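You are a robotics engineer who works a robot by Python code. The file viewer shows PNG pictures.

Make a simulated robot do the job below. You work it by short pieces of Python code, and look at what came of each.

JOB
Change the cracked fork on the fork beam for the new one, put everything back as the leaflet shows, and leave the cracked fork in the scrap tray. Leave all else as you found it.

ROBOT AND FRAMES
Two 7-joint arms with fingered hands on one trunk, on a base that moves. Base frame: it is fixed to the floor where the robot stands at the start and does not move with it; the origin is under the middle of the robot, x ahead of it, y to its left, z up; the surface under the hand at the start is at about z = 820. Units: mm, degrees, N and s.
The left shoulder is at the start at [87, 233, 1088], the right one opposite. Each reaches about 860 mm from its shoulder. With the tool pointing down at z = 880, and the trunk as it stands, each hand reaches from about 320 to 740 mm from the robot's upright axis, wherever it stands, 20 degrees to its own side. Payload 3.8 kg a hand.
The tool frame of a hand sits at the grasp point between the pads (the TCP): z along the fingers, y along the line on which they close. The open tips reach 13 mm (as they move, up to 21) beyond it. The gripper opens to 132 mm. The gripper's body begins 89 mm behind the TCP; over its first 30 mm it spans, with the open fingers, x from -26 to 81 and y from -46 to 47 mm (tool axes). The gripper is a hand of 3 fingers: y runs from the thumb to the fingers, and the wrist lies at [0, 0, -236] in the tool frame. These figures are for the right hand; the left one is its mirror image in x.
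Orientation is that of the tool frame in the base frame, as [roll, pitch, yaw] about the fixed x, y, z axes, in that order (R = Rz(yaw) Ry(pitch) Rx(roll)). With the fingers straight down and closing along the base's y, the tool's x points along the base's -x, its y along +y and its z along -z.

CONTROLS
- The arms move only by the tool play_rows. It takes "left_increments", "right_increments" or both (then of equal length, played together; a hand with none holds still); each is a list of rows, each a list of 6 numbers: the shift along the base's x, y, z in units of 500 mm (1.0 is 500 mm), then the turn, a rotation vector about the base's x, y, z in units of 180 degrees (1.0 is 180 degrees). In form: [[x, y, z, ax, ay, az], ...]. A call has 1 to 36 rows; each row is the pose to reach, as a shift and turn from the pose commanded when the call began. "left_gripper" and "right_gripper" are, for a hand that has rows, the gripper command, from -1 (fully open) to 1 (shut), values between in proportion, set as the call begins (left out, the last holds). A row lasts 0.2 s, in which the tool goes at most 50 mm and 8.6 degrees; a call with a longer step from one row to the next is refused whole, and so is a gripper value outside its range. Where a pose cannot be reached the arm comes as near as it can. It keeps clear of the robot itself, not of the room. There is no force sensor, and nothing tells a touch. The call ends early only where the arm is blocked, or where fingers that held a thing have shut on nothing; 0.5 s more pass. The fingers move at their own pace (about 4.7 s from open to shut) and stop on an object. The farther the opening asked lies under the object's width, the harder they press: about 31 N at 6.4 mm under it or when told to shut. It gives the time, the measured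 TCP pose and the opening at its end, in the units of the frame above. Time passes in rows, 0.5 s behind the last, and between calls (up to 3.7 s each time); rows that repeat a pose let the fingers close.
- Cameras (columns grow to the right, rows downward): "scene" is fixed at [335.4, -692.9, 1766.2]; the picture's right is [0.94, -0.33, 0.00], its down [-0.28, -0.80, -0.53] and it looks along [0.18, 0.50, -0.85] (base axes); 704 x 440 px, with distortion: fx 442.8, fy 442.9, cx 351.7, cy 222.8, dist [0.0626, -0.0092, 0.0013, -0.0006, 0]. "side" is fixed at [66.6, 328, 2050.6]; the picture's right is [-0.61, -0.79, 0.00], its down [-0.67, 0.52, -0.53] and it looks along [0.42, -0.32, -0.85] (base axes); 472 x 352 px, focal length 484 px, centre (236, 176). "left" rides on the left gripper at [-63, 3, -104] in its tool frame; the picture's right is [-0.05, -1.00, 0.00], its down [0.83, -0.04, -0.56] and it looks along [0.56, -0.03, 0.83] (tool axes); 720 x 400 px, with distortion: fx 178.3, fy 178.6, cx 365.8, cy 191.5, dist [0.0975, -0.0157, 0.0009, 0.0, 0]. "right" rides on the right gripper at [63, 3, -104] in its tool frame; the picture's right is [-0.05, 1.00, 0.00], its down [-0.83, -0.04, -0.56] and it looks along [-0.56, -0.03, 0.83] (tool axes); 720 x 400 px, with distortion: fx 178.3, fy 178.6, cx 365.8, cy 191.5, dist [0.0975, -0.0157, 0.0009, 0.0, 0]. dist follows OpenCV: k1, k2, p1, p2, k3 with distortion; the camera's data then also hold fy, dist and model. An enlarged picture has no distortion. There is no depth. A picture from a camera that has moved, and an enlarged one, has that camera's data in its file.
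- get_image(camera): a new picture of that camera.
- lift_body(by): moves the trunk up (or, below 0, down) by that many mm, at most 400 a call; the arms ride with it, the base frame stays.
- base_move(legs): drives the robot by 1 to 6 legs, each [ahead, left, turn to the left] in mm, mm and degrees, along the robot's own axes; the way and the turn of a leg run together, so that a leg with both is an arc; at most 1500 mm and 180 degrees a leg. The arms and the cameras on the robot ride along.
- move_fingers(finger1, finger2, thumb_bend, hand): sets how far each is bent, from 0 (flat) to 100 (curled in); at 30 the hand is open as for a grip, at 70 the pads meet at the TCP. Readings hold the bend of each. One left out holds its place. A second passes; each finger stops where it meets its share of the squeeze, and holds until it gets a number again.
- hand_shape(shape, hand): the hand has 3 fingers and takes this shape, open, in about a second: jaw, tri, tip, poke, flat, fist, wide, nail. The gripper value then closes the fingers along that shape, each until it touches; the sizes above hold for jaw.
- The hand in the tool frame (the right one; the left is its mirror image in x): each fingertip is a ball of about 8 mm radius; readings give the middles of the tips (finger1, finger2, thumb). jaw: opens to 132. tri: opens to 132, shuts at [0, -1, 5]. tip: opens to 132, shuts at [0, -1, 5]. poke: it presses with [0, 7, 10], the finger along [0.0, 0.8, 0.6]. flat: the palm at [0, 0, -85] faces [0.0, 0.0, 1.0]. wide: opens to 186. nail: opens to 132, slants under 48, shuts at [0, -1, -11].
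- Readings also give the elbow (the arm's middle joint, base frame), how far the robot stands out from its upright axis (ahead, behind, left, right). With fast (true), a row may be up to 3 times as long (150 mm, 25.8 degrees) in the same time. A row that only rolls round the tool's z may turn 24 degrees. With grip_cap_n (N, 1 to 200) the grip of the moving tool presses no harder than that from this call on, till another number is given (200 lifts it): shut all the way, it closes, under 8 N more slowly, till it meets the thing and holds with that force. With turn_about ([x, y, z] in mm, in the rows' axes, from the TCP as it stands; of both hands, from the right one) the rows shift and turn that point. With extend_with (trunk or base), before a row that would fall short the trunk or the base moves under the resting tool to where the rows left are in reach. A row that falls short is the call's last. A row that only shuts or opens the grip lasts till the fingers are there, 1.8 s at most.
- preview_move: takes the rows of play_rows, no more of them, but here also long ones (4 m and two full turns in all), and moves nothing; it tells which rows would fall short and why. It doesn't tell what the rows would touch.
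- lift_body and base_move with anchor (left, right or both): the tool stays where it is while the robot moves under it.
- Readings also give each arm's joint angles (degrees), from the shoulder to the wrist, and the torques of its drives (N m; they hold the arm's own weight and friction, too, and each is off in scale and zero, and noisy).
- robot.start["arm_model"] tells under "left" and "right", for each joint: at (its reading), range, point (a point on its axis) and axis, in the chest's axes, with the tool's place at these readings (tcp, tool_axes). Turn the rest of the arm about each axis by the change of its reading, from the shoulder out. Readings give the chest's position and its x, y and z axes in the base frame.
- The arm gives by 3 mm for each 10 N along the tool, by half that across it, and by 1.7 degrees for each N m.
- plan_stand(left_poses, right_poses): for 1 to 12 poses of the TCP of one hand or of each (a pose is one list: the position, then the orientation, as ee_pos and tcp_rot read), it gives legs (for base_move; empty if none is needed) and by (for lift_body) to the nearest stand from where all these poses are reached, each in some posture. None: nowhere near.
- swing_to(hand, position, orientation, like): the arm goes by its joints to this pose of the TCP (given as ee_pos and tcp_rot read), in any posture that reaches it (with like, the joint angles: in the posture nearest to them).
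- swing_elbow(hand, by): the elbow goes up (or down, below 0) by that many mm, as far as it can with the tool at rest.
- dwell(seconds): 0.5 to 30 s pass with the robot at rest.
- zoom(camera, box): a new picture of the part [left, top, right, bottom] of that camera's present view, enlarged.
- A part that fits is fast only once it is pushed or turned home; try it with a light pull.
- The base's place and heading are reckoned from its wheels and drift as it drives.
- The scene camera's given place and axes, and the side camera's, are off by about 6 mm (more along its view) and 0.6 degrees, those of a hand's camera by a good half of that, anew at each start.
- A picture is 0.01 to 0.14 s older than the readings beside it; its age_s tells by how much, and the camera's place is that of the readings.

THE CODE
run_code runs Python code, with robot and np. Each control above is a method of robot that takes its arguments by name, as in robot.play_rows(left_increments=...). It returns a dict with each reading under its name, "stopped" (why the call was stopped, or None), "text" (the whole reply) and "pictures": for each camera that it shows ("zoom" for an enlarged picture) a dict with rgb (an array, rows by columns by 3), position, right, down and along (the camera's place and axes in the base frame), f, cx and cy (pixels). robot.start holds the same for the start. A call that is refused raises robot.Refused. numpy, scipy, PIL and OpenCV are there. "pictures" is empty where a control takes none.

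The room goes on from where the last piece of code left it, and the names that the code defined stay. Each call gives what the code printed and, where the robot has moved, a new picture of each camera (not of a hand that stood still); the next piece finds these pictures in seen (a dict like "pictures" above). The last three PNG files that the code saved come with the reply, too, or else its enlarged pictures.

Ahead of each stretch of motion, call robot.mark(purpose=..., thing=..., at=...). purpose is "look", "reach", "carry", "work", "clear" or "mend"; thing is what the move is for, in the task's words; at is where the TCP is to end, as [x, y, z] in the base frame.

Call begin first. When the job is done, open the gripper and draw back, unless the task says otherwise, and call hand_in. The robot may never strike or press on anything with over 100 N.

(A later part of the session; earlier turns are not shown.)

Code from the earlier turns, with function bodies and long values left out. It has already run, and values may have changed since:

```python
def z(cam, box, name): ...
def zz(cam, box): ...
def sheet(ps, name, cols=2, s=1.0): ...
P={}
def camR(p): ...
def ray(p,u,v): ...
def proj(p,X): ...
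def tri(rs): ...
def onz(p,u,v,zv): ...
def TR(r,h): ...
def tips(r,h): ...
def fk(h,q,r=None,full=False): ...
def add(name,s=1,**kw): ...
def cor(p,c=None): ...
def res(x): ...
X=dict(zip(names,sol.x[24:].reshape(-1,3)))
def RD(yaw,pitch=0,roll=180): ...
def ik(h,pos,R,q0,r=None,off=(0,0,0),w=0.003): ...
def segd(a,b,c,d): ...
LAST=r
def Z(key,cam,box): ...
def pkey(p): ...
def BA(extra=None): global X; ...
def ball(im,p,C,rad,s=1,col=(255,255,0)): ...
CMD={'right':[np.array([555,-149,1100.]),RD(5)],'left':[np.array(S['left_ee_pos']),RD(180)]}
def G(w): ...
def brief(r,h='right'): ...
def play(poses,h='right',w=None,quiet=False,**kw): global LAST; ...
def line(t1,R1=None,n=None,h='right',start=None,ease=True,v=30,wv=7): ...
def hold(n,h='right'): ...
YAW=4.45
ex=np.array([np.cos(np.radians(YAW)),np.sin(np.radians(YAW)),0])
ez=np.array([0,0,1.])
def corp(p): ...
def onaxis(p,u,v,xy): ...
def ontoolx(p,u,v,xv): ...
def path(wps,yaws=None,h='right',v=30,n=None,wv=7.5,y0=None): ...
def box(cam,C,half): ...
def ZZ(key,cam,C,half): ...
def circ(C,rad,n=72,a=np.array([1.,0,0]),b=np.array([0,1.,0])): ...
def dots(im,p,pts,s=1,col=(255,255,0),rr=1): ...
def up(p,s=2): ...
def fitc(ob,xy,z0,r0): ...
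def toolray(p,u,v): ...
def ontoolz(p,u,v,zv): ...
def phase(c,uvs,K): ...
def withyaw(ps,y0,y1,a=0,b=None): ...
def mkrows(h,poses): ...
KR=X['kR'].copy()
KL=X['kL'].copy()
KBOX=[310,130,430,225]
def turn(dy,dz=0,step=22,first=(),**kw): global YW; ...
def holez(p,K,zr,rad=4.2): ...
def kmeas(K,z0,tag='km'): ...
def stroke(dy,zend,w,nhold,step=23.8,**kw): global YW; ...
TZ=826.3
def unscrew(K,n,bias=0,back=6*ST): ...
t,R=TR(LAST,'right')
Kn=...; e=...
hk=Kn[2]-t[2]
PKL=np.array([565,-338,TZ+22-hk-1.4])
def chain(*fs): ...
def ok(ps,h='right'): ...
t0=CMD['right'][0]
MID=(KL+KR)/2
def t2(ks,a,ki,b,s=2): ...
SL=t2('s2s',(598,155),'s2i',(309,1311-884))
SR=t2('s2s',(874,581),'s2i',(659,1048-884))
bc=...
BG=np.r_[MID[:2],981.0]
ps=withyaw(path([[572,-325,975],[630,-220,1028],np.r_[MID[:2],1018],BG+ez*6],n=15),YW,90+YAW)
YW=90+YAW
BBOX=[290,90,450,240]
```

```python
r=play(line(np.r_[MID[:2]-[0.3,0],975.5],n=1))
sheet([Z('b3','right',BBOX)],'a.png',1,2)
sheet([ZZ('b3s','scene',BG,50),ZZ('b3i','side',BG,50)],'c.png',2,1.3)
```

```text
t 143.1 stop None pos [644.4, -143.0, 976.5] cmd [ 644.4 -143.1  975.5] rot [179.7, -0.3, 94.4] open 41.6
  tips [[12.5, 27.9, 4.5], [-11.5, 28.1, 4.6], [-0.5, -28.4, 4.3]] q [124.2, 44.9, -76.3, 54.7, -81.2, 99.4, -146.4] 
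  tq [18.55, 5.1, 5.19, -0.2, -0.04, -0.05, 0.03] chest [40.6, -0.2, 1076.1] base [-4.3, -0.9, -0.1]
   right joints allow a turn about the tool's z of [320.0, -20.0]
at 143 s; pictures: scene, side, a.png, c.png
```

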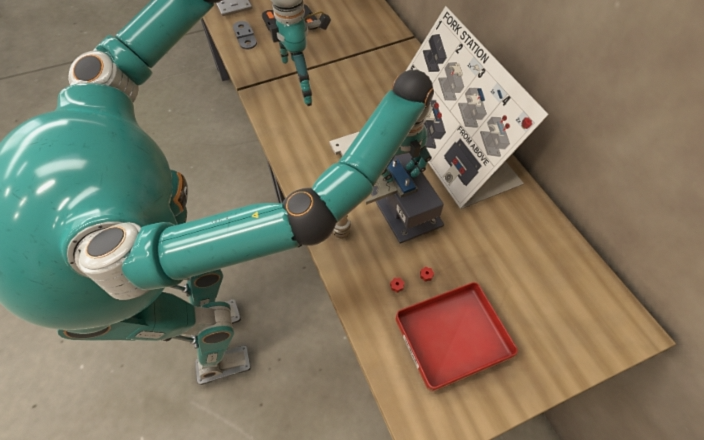

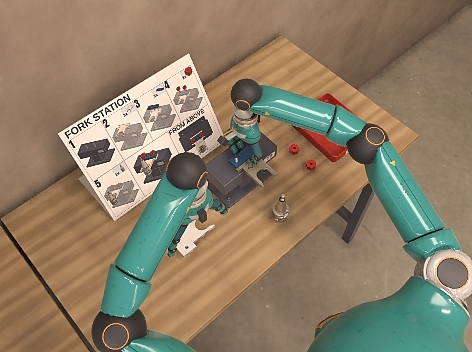

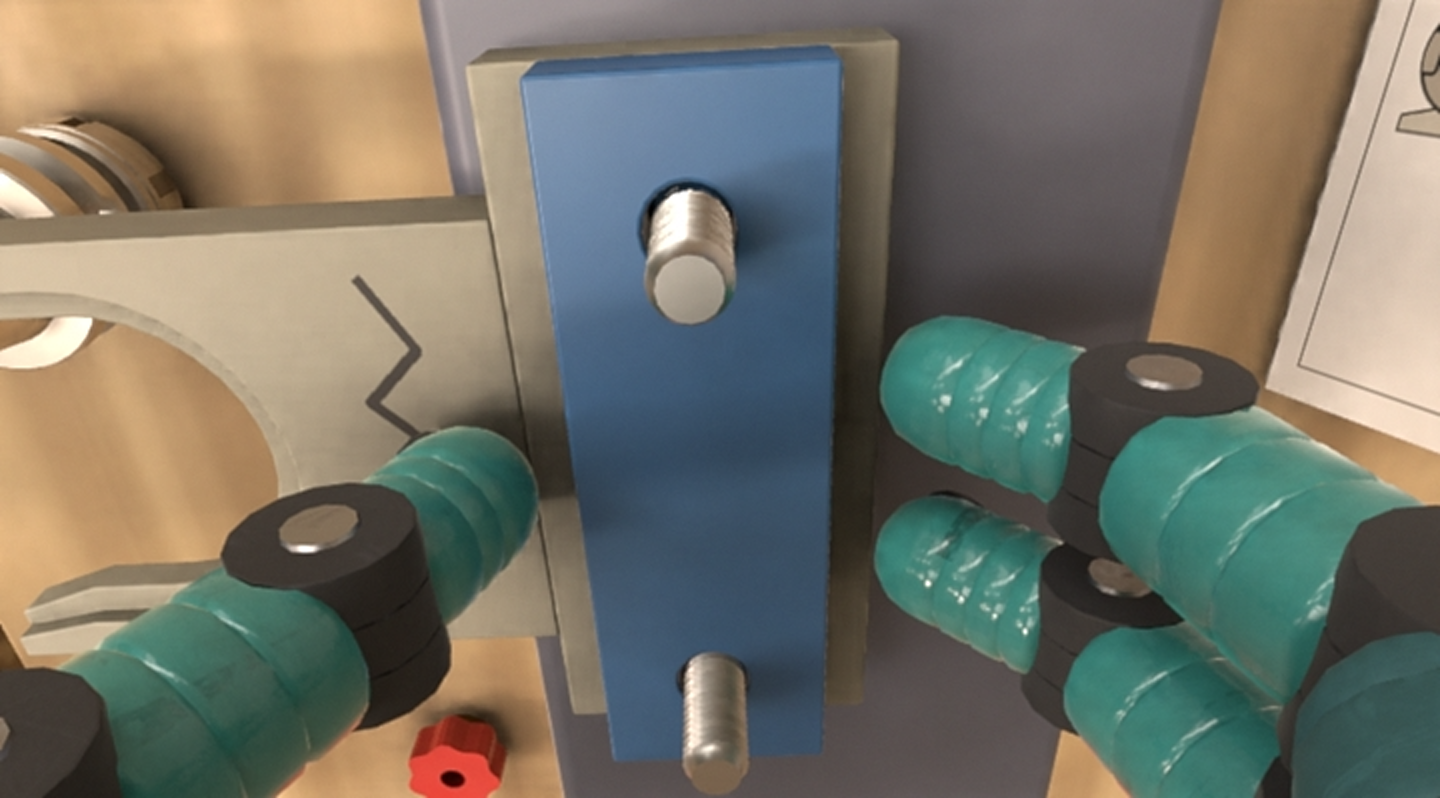

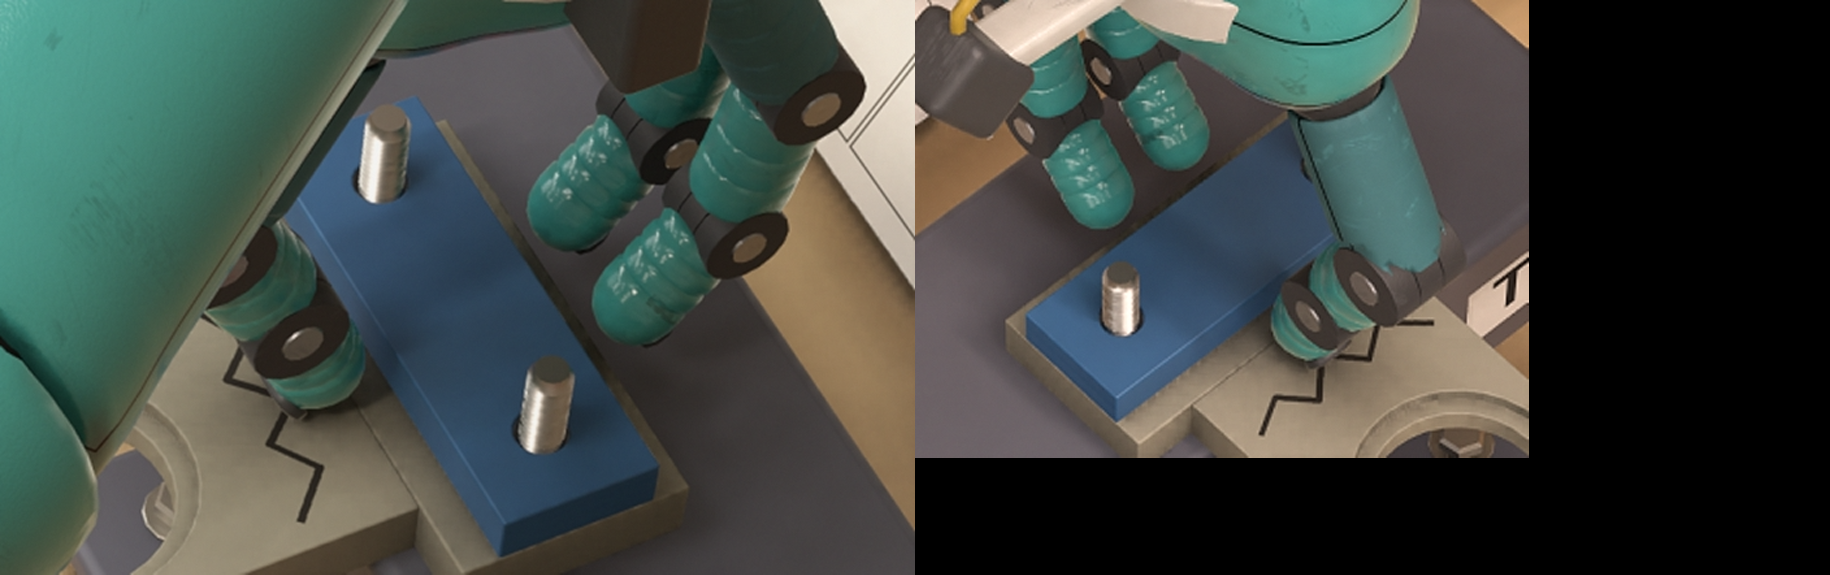

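```python
for i,(a,b,c) in enumerate([((566,212),(186,196),(948,383)),((631,306),(263,139),(933,551))]):
    Y,e=tri([ray(cor(P['b3s']),a[0]/1.3,a[1]/1.3),ray(cor(P['b3i']),b[0]/1.3,b[1]/1.3),ray(cor(P['b3']),c[0]/2,c[1]/2)]); print(Y,e,tips(LAST,'right')[i])
print(38/1.3/P['b3s']['f']*((Y-P['b3s']['position'])@P['b3s']['along']))
print('nail',t2('b3s',(306,417),'b3i',(1348-915,338),1.3))
```

```text
[ 670.7 -130.1  977. ] [0.4, 0.5, 0.5] [ 671.3 -128.4  972.2]
[ 672.8 -152.8  976.8] [0.2, 0.2, 0.3] [ 673.3 -152.3  972. ]
6.555662923431238
nail (array([ 612.2, -152. ,  970.6]), [0.6, 0.6])
at 143 s; pictures: none, as the robot has not moved
```

```python
r=play(line(np.r_[MID[:2]-[0.3,0],972.4],n=1))
sheet([Z('b4','right',BBOX)],'a.png',1,2)
sheet([ZZ('b4s','scene',BG,50),ZZ('b4i','side',BG,50)],'c.png',2,1.3)
```

```text
t 143.7 stop None pos [645.2, -143.1, 975.7] cmd [ 644.4 -143.1  972.4] rot [180.0, -0.2, 94.4] open 41.1
  tips [[12.5, 27.9, 4.5], [-11.5, 28.1, 4.6], [-0.2, -27.5, 3.9]] q [124.1, 44.9, -76.2, 54.6, -81.2, 99.4, -146.4] 
  tq [16.21, 3.14, 3.78, -0.53, -0.04, -0.11, -0.05] chest [40.1, -0.1, 1076.2] base [-4.3, -0.9, -0.1]
   right joints allow a turn about the tool's z of [320.0, -20.0]
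at 144 s; pictures: scene, side, a.png, c.png
```

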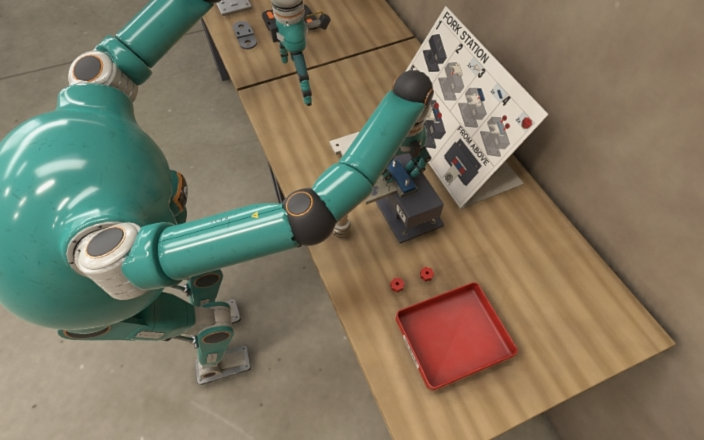

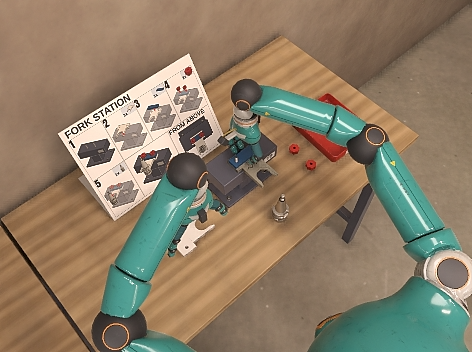

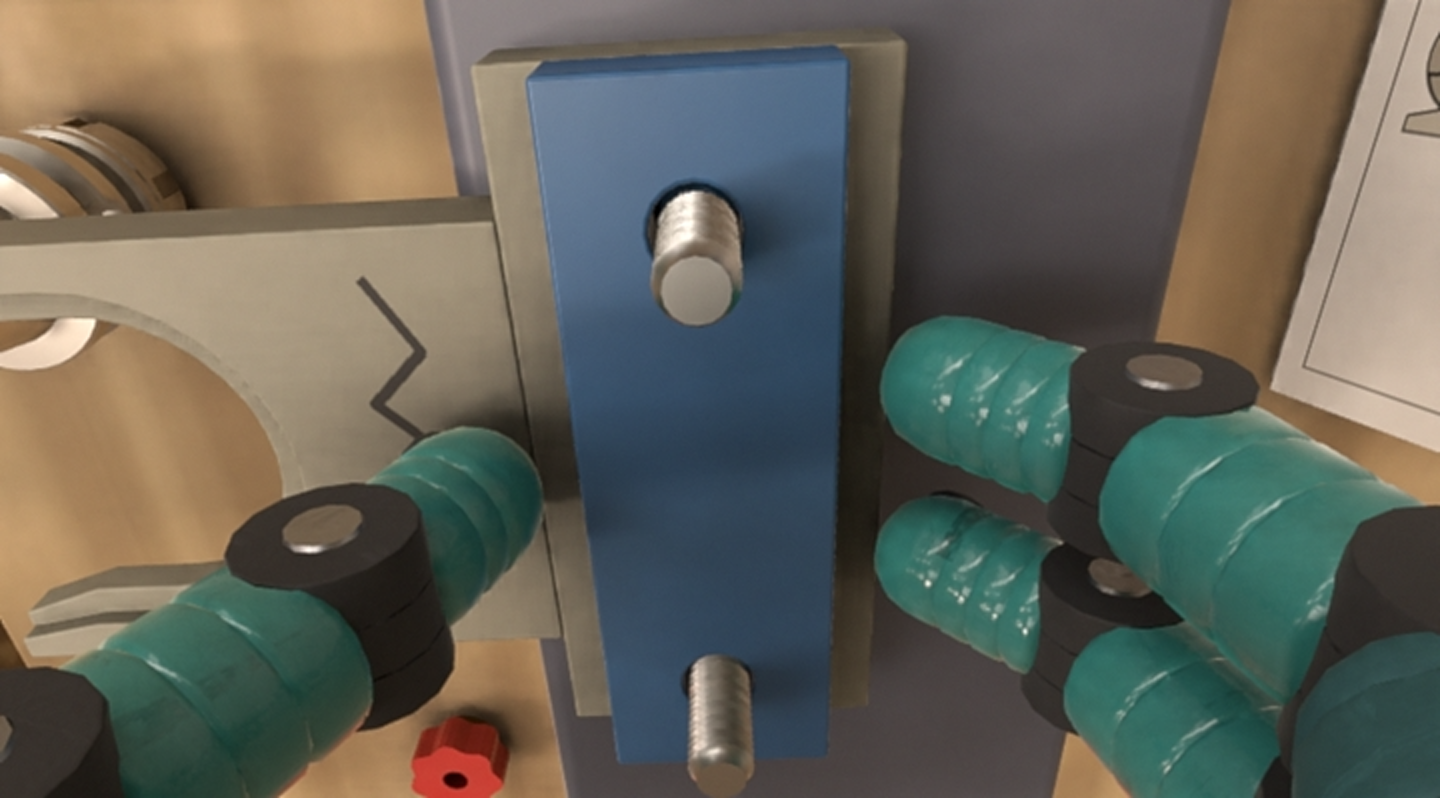

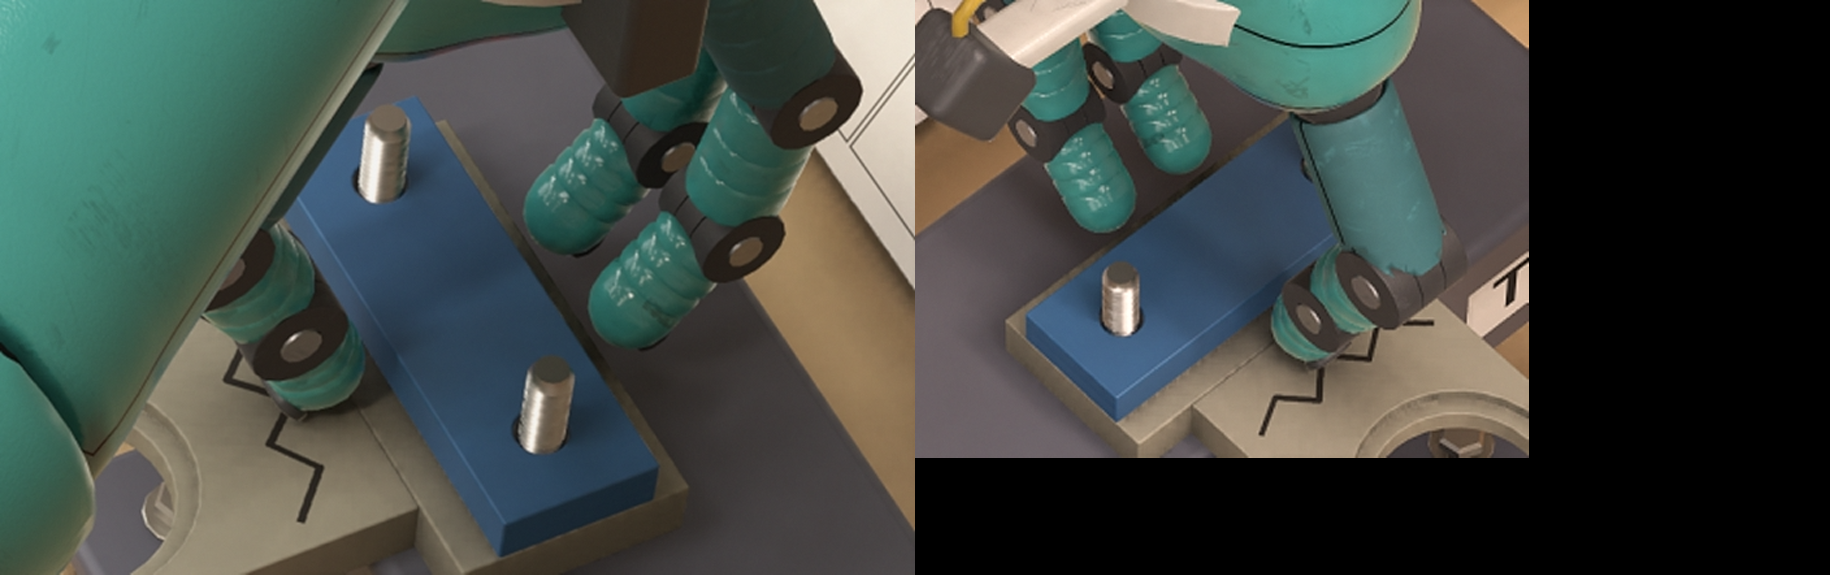

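```python
TOUCH=9.3
ps=line(np.r_[MID[:2]-[0.3,0],974.9],n=1); ps=ps*5
r=play(ps,w=0,grip_cap_n=12)
Z('b5','right',BBOX); BCMD=CMD['right'][0].copy()
robot.mark(purpose='carry',thing='clamp bar',at=[485.,-338.,835.])
r=play(line(BCMD+ez*9,n=3,ease=False))
Z('b6','right',BBOX)
sheet([P['b5'],P['b6']],'a.png',1,2)
sheet([ZZ('b6s','scene',BG,50),ZZ('b6i','side',BG,50)],'c.png',2,1.3)
```

```text
t 144.9 stop None pos [645.4, -142.6, 976.0] cmd [ 644.4 -143.1  974.9] rot [179.9, -0.1, 94.4] open 28.2
  tips [[11.4, 21.3, 5.2], [-12.6, 20.8, 5.1], [0.2, -20.9, 4.4]] q [124.2, 44.8, -76.2, 54.7, -81.2, 99.4, -146.3] 
  tq [17.7, 4.15, 4.62, -0.44, 0.0, -0.15, -0.04] chest [40.5, -0.2, 1076.1] base [-4.3, -0.9, -0.1]
   right joints allow a turn about the tool's z of [320.0, -20.0]
t 146.0 stop None pos [644.3, -144.0, 984.2] cmd [ 644.4 -143.1  983.9] rot [179.8, -0.2, 94.5] open 27.8
  tips [[11.4, 21.3, 5.2], [-12.6, 20.8, 5.1], [0.2, -20.9, 4.4]] q [124.9, 44.7, -76.1, 53.9, -81.1, 100.2, -146.7] 
  tq [20.36, 4.33, 5.69, -0.98, 0.01, 0.13, -0.08] chest [40.7, -0.2, 1076.1] base [-4.3, -0.9, -0.1]
   right joints allow a turn about the tool's z of [320.0, -20.0]
at 146 s; pictures: scene, right, side, a.png, c.png
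```

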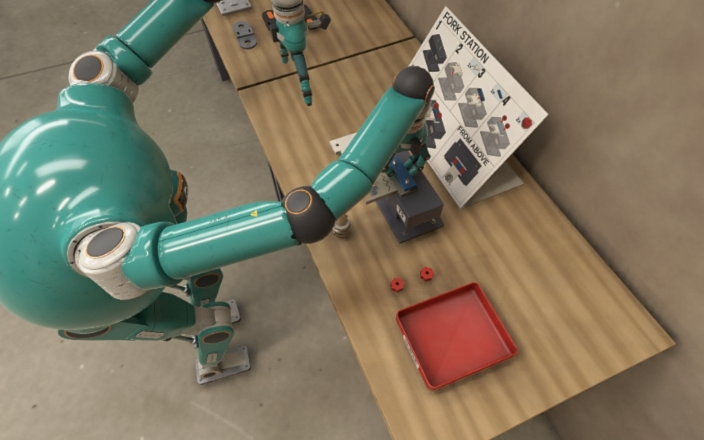

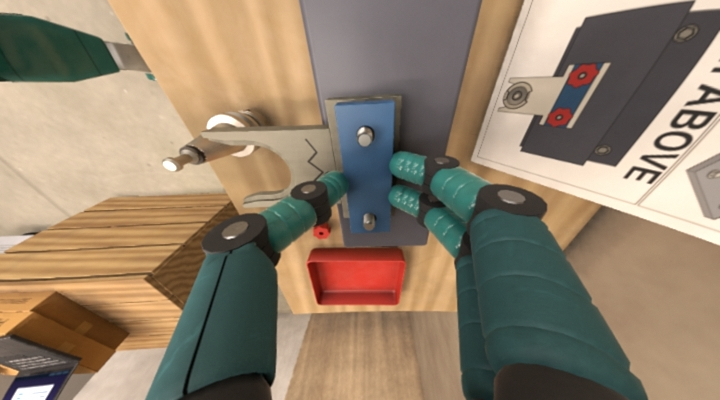

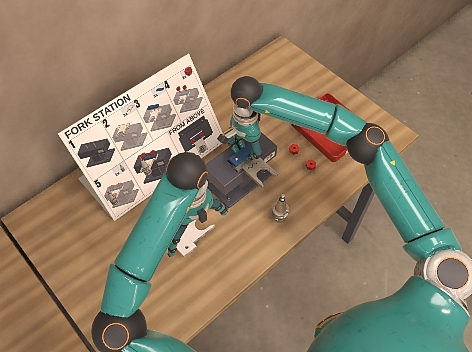

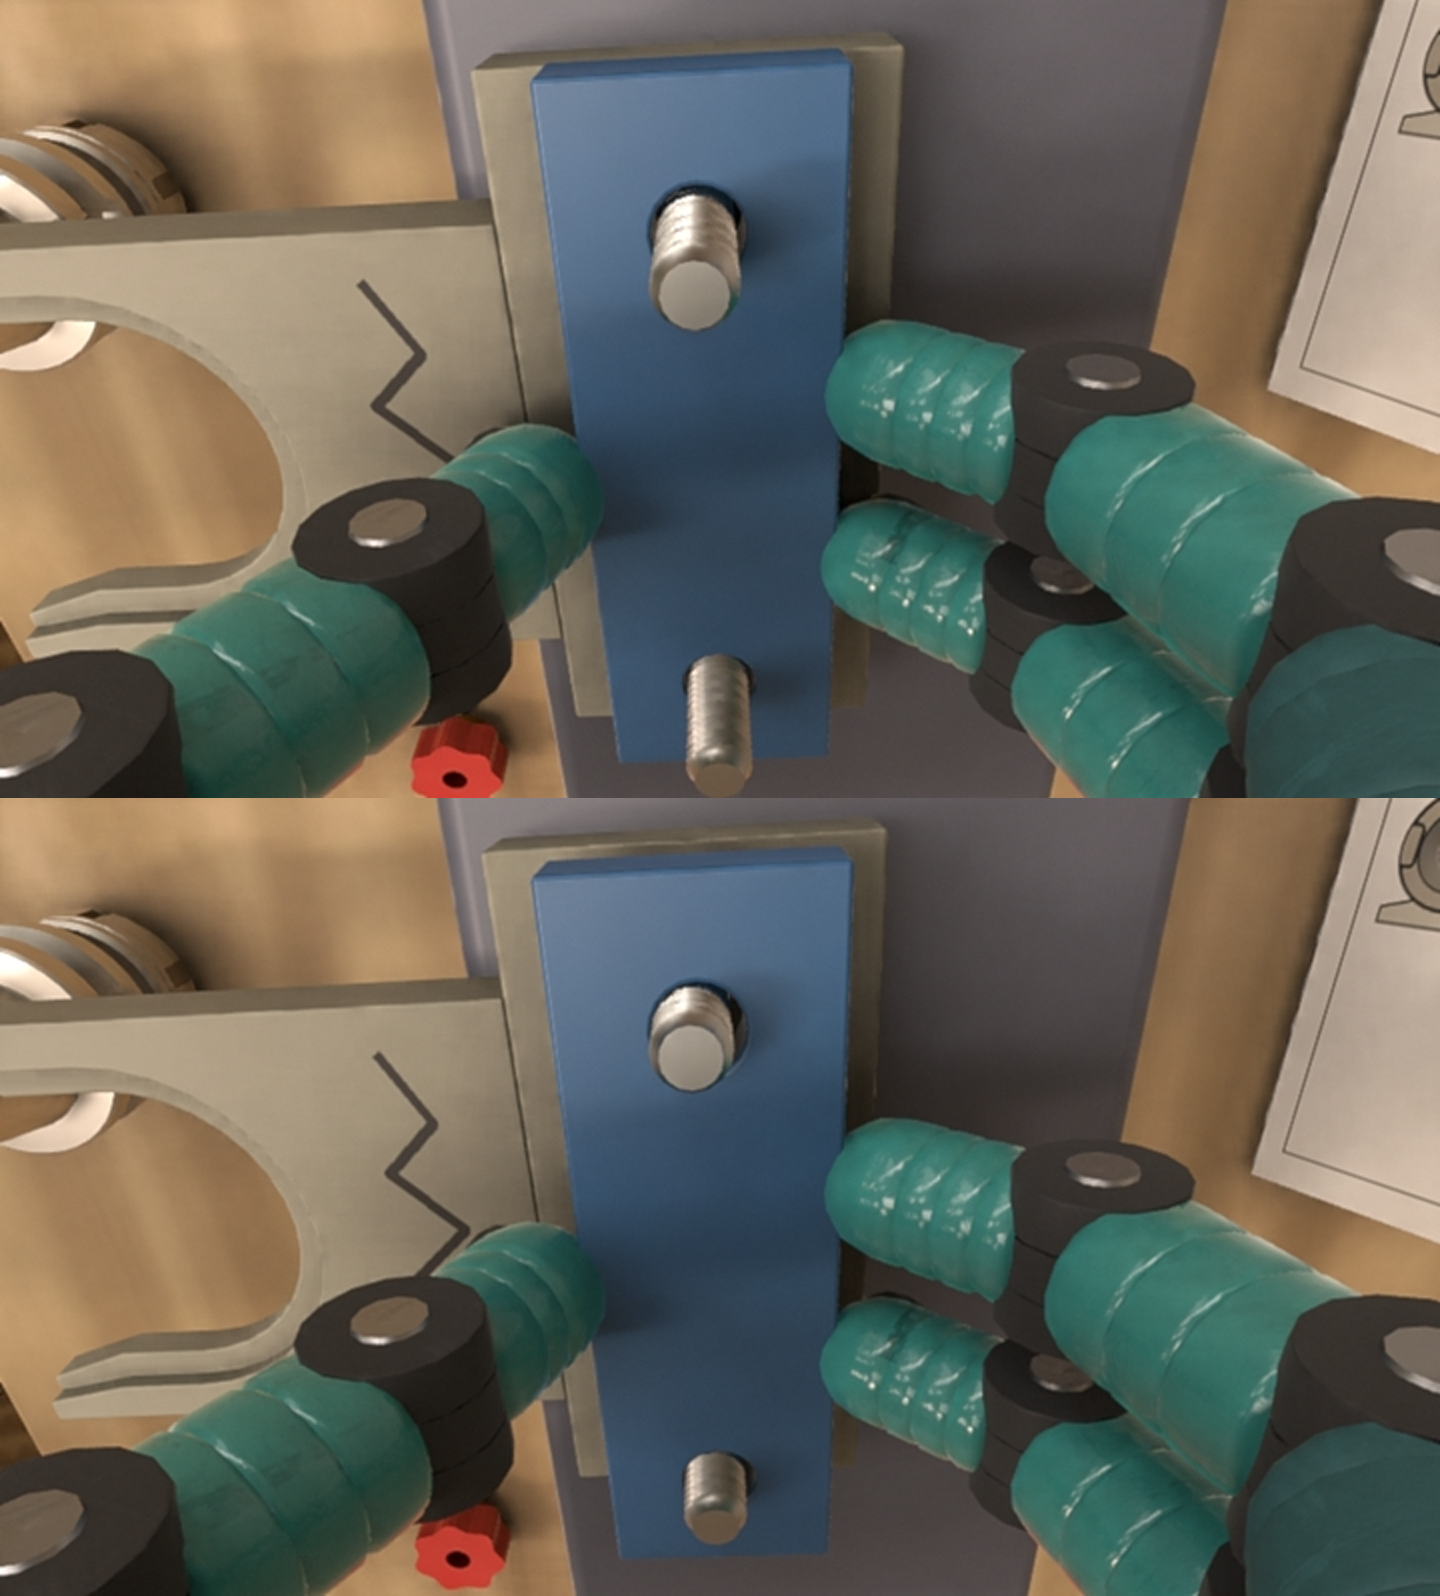

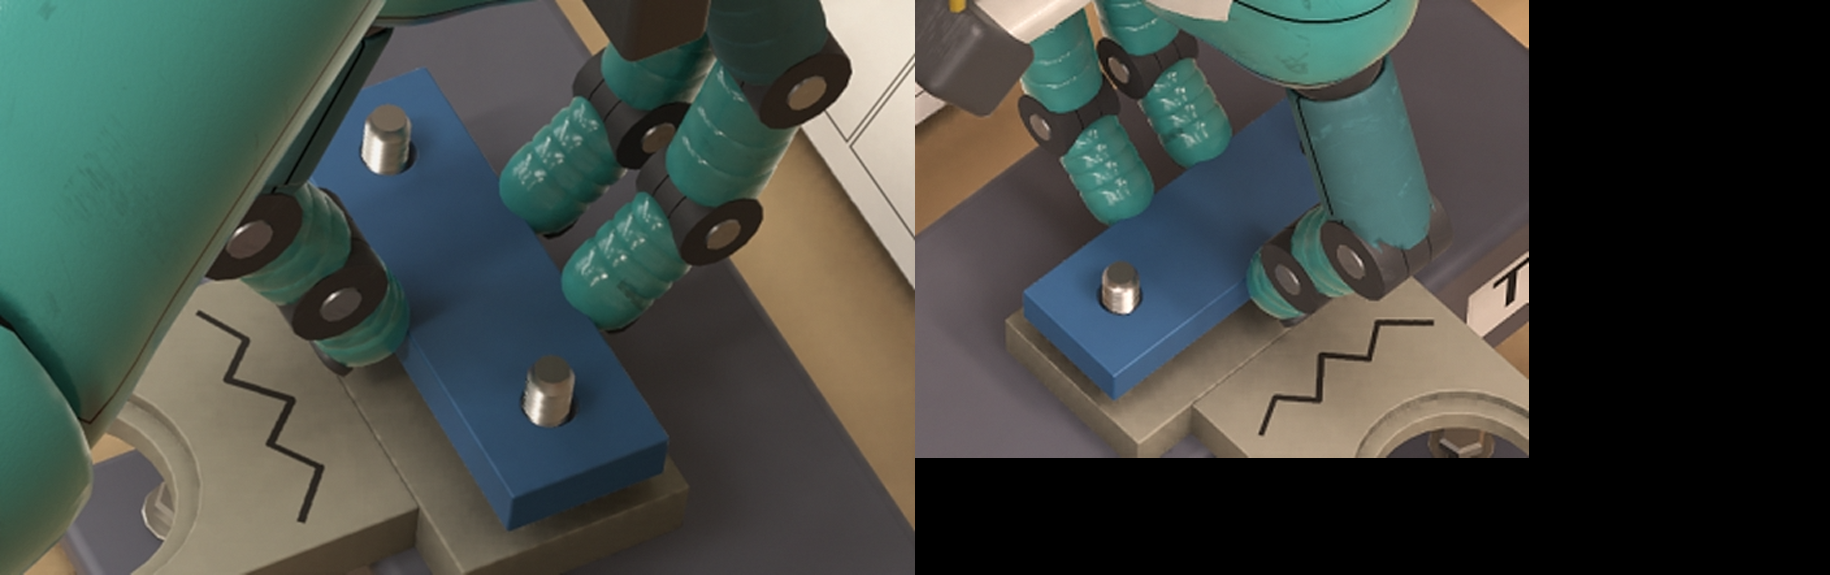

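```python
PB=np.array([485,-335,TZ+TOUCH-1.6])
t0=CMD['right'][0]
ps=chain(lambda:line(t0+[-0.4,0.2,8],n=2,ease=False),lambda:line(t0+[-0.4,0.2,25],n=3,ease=False),lambda:path([t0+[-8,-25,38],[540,-310,1005],[487,-335,920],PB+ez*6],n=15),lambda:line(PB,n=2,ease=False))
ok(ps)
r=play(ps)
sheet([Z('b7','right',BBOX),ZZ('b7i','side',PB,60)],'a.png',2,1.3)
FC=MID-ex*40-ez*33
sheet([ZZ('f0s','scene',FC,65),ZZ('f0i','side',FC,65)],'b.png',1,2)
```

```text
t 150.6 stop None pos [485.3, -335.3, 834.8] cmd [ 485. -335.  834.] rot [-179.8, 0.0, 94.3] open 27.8
  tips [[11.4, 21.3, 5.2], [-12.6, 20.8, 5.1], [0.2, -20.9, 4.4]] q [101.1, 88.7, -79.1, 108.2, -83.7, 78.4, -141.9] 
  tq [12.01, 6.17, 7.02, -0.86, -0.02, 0.04, -0.07] chest [40.7, -0.0, 1077.4] base [-4.3, -0.9, -0.1]
   right joints allow a turn about the tool's z of [310.0, -30.0]
at 151 s; pictures: scene, right, side, a.png, b.png
```

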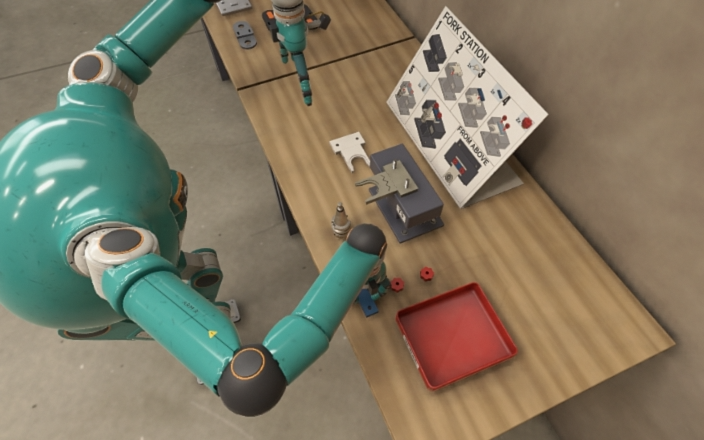

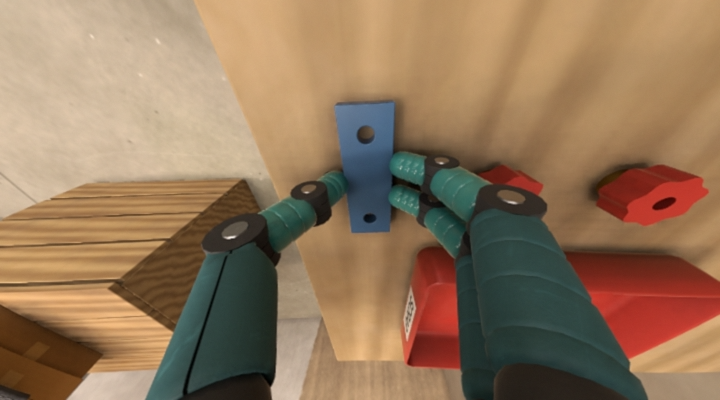

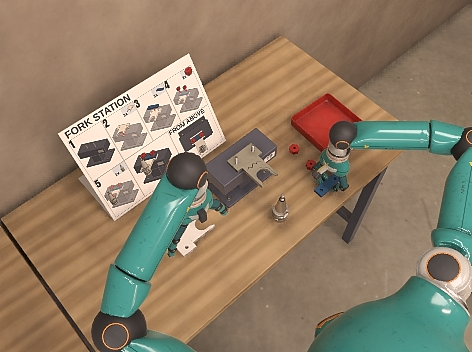

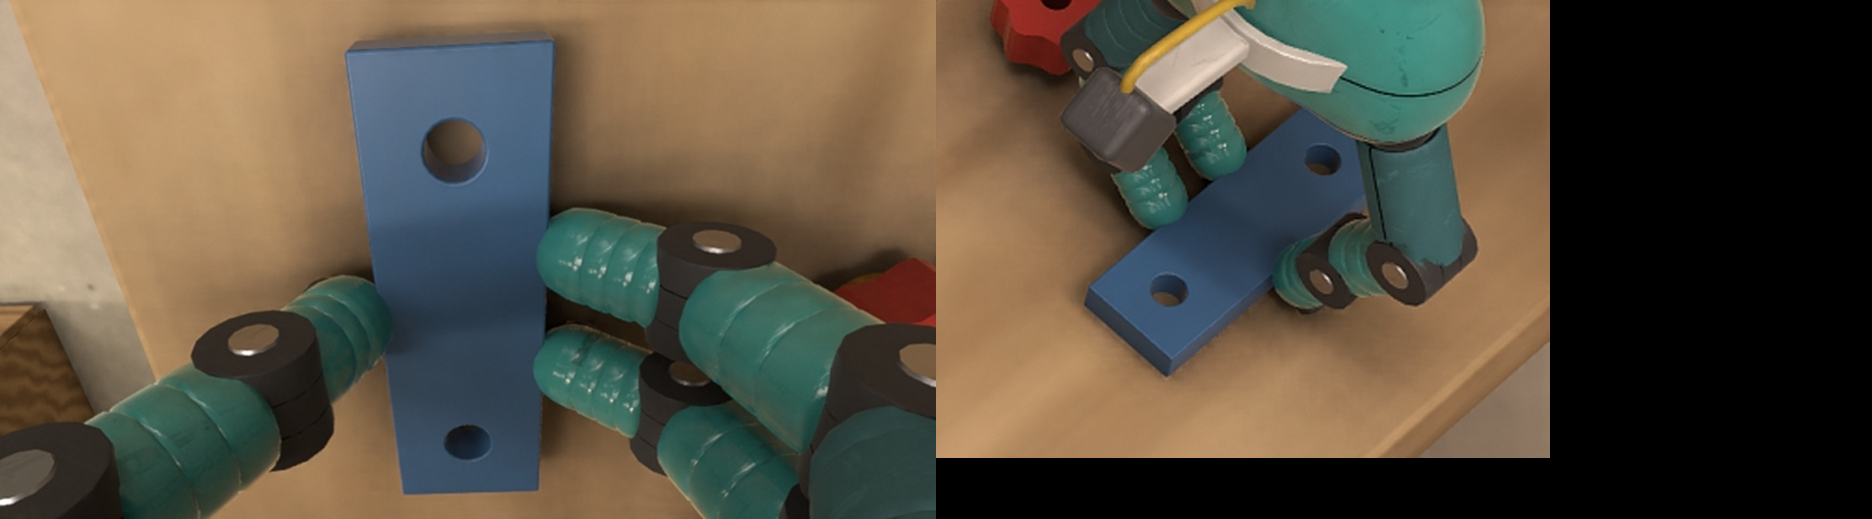

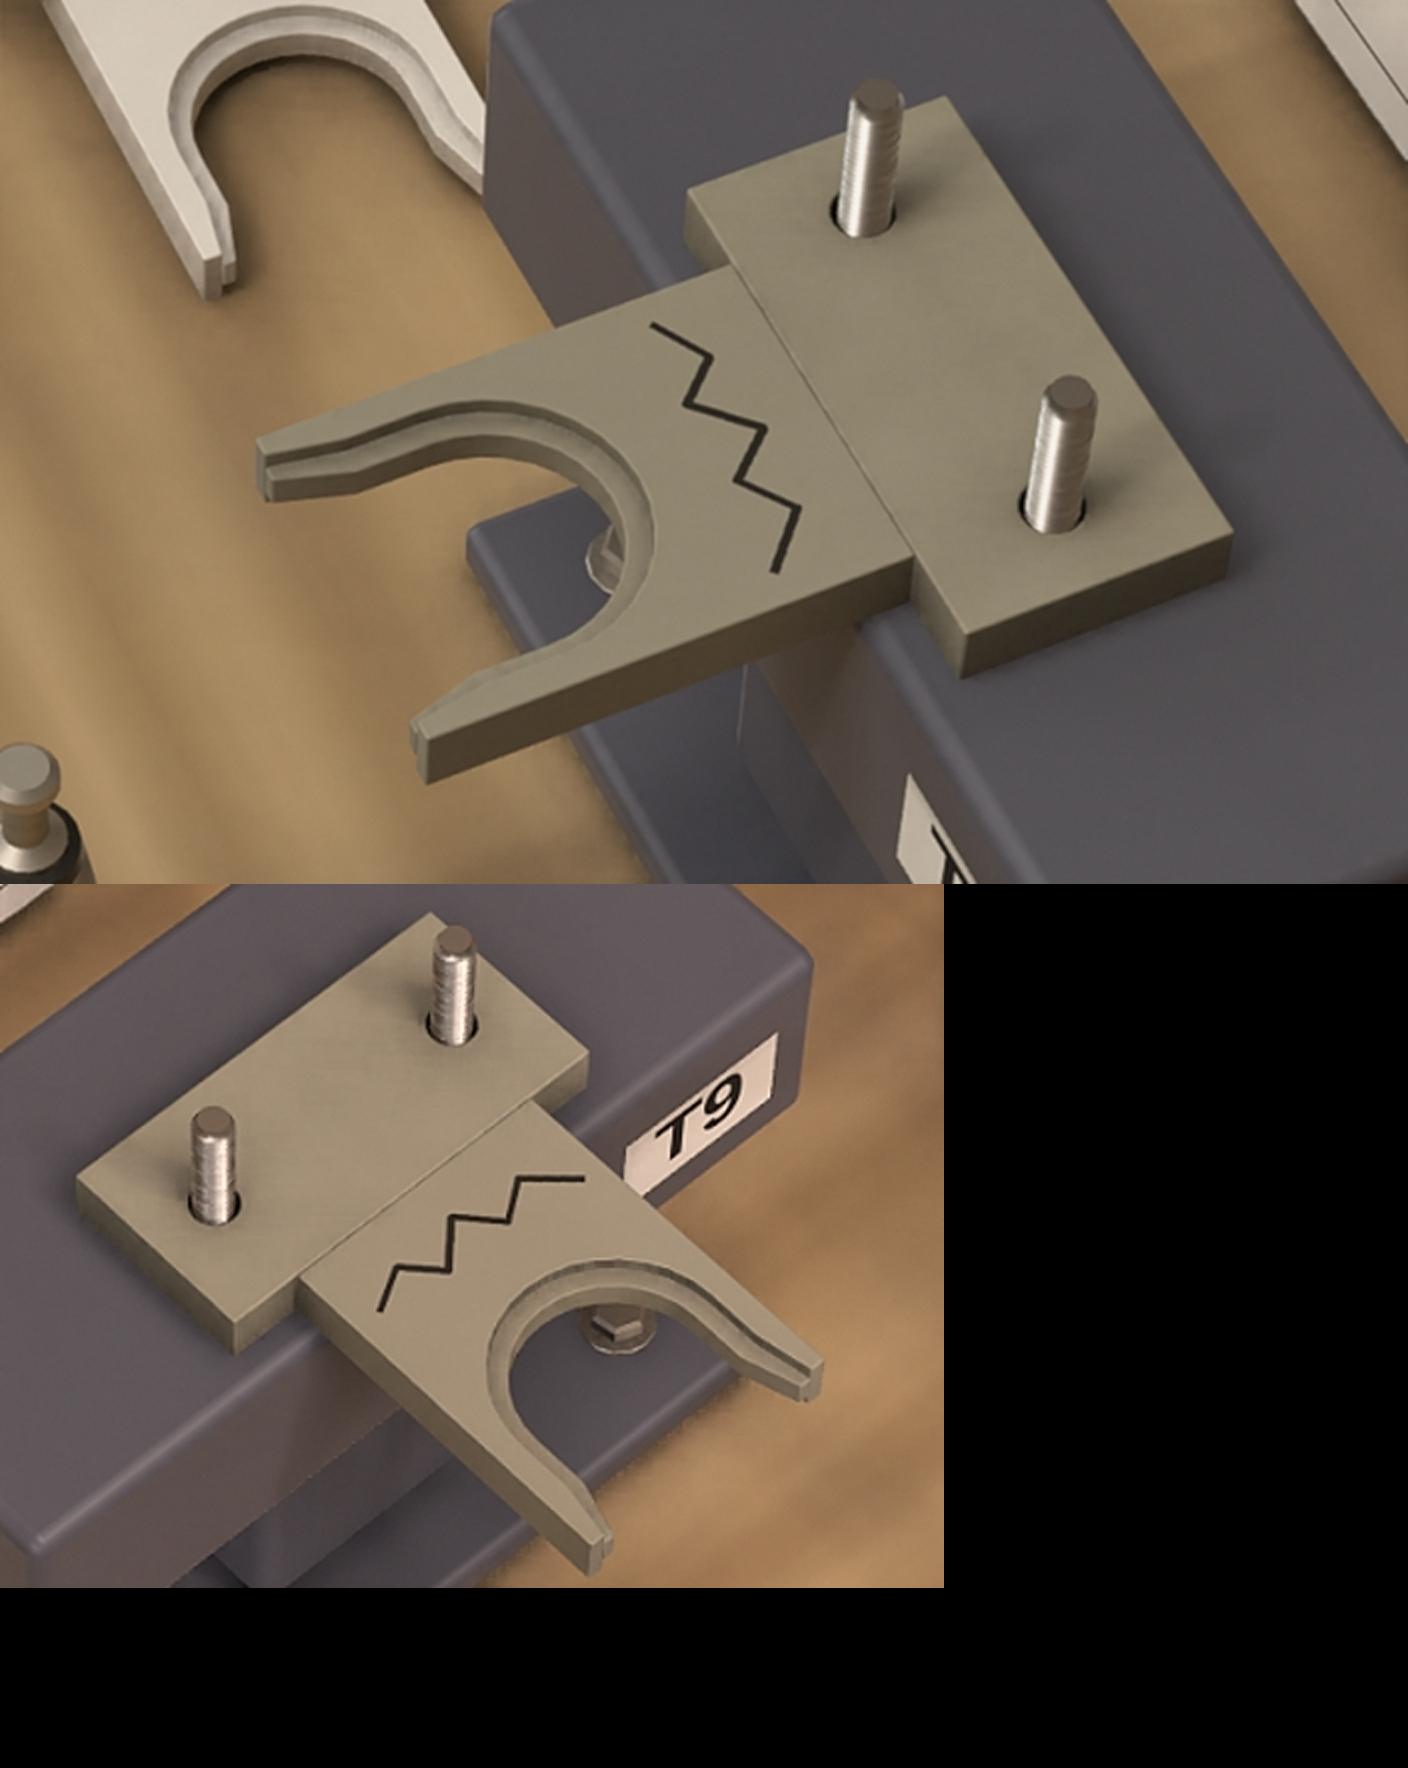

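```python
NM=(X['nA']+X['nB'])/2; d=X['nB']-X['nA']; d2=X['nBB']-X['nBA']; d3=X['nFB']-X['nFA']
print(NM,[np.degrees(np.arctan2(v[1],v[0])) for v in (d,d2,d3)])
NY=90+3.6
nx=RD(NY)[:,0]
qn=np.array([118,13,-76,40,-89,89,-128.])
for off in (3,8,45):
    for zv in (835,900,1000):
        p=np.r_[(NM-nx*off)[:2],zv]; q,e=ik('right',p,RD(NY),qn,LAST); print(off,p,np.round(q),round(e,1), robot.plan_stand(right_poses=[[*map(float,p),180,0,NY]])['text'].replace('\n',' '))
for off in (3,45):
    ps=[(np.array([640,-143,1030.]),RD(5)),(np.r_[(NM-nx*off)[:2],930],RD(NY)),(np.r_[(NM-nx*off)[:2],835],RD(NY))]
    lp=[(np.array([430,330,1083.]),RD(180))]*3
    print(robot.preview_move(right_increments=mkrows('right',ps),left_increments=mkrows('left',lp))['text'])
```

```text
[604.2 111.  837.2] [np.float64(3.5884702443518113), np.float64(3.6963869600882604), np.float64(3.496118420396148)]
3 [604.4 108.  835. ] [ 120.    2.  -76.   22.  -89.   88. -139.] 0.0 legs: [[75.0, 150.0, 0.0]] by: 0.0
3 [604.4 108.  900. ] [ 127.    2.  -74.   18.  -87.   94. -141.] 0.0 legs: [[75.0, 150.0, 0.0]] by: 0.0
3 [ 604.4  108.  1000. ] [ 138.    2.  -90.   11.  -67.  100. -145.] 11.0 legs: [[150.0, 75.0, 0.0]] by: 0.0
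8 [604.7 103.  835. ] [ 120.    5.  -76.   26.  -89.   88. -137.] 0.0 legs: [[75.0, 150.0, 0.0]] by: 0.0
8 [604.7 103.  900. ] [ 126.    5.  -74.   23.  -87.   94. -138.] 0.0 legs: [[75.0, 150.0, 0.0]] by: 0.0
8 [ 604.7  103.  1000. ] [ 138.    3.  -90.   11.  -67.  100. -145.] 9.1 legs: [[150.0, 75.0, 0.0]] by: 0.0
45 [607.   66.1 835. ] [ 117.   15.  -76.   42.  -89.   88. -132.] 0.0 legs: [[75.0, 75.0, 0.0]] by: 0.0
45 [607.   66.1 900. ] [ 123.   16.  -74.   41.  -87.   94. -132.] 0.0 legs: [[75.0, 75.0, 0.0]] by: 0.0
45 [ 607.    66.1 1000. ] [ 133.   12.  -72.   26.  -85.  103. -140.] 0.0 legs: [[75.0, 150.0, 0.0]] by: 0.0
every row is in reach
left fingertips at the last pose, as now bent (base frame): [[442.0, 403.0, 1078.0], [418.0, 403.0, 1078.0], [430.0, 254.0, 1079.0]]
right fingertips at the last pose, as now bent (base frame): [[625.0, 121.0, 830.0], [626.0, 97.0, 830.0], [584.0, 107.0, 831.0]]
every row is in reach
left fingertips at the last pose, as now bent (base frame): [[442.0, 403.0, 1078.0], [418.0, 403.0, 1078.0], [430.0, 254.0, 1079.0]]
right fingertips at the last pose, as now bent (base frame): [[627.0, 79.0, 830.0], [629.0, 55.0, 830.0], [586.0, 65.0, 831.0]]
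at 151 s; pictures: scene, side
```

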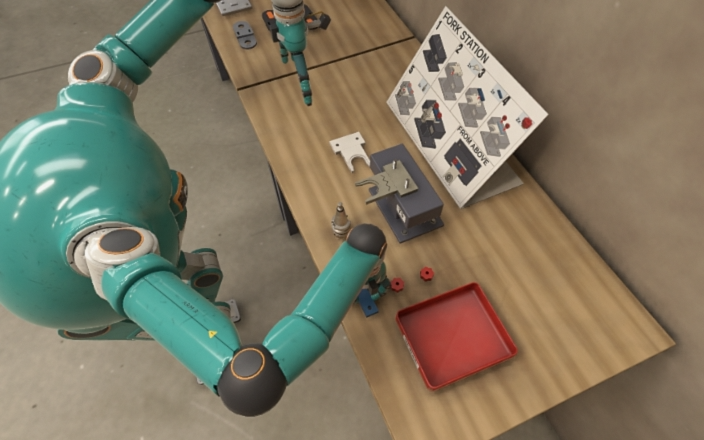

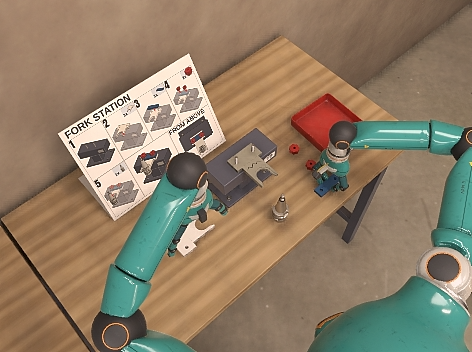

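```python
robot.mark(purpose='clear',thing='clamp bar',at=[485.,-335.,875.])
r=play([(PB-ez*0.8,RD(YW))]*3+line(PB+ez*40,n=3),w=41)
sheet([Z('b8','right',[300,80,440,215])],'b.png',1,2)
BT=956.1
FG=np.r_[(MID-ex*3)[:2],BT+TOUCH-0.6]
ps=withyaw(path([[500,-322,965],[610,-200,1028],np.r_[FG[:2],1015],FG+ez*8],n=17),YW,YAW,0,12)
ok(ps)
robot.mark(purpose='reach',thing='cracked fork',at=[float(v) for v in FG])
r=play(ps,w=102); YW=YAW
FBOX=[245,120,495,285]
sheet([Z('f1','right',FBOX)],'a.png',1,2)
```

```text
t 153.0 stop None pos [484.0, -335.0, 875.5] cmd [ 485. -335.  874.] rot [-179.9, 0.0, 94.4] open 41.6
  tips [[11.7, 29.0, 5.1], [-12.1, 27.7, 5.3], [0.1, -29.6, 3.4]] q [104.2, 90.3, -76.2, 108.2, -80.7, 83.6, -142.5] 
  tq [11.19, 4.95, 6.31, -1.21, 0.06, 0.08, -0.03] chest [40.6, 0.1, 1077.4] base [-4.3, -0.9, -0.1]
   right joints allow a turn about the tool's z of [310.0, -30.0]
t 156.9 stop None pos [640.6, -143.3, 973.0] cmd [ 641.7 -143.3  972.8] rot [-180.0, 0.0, 4.7] open 100.5
  tips [[11.9, 58.2, 6.0], [-11.3, 58.4, 6.5], [0.0, -59.8, 3.9]] q [125.4, 45.7, -80.6, 56.2, -77.9, 97.2, -56.1] 
  tq [18.73, 4.7, 5.34, -0.72, 0.02, -0.02, -0.08] chest [40.6, 0.1, 1077.5] base [-4.3, -0.9, -0.1]
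   right joints allow a turn about the tool's z of [230.0, -110.0]
at 157 s; pictures: scene, right, side, b.png, a.png
```

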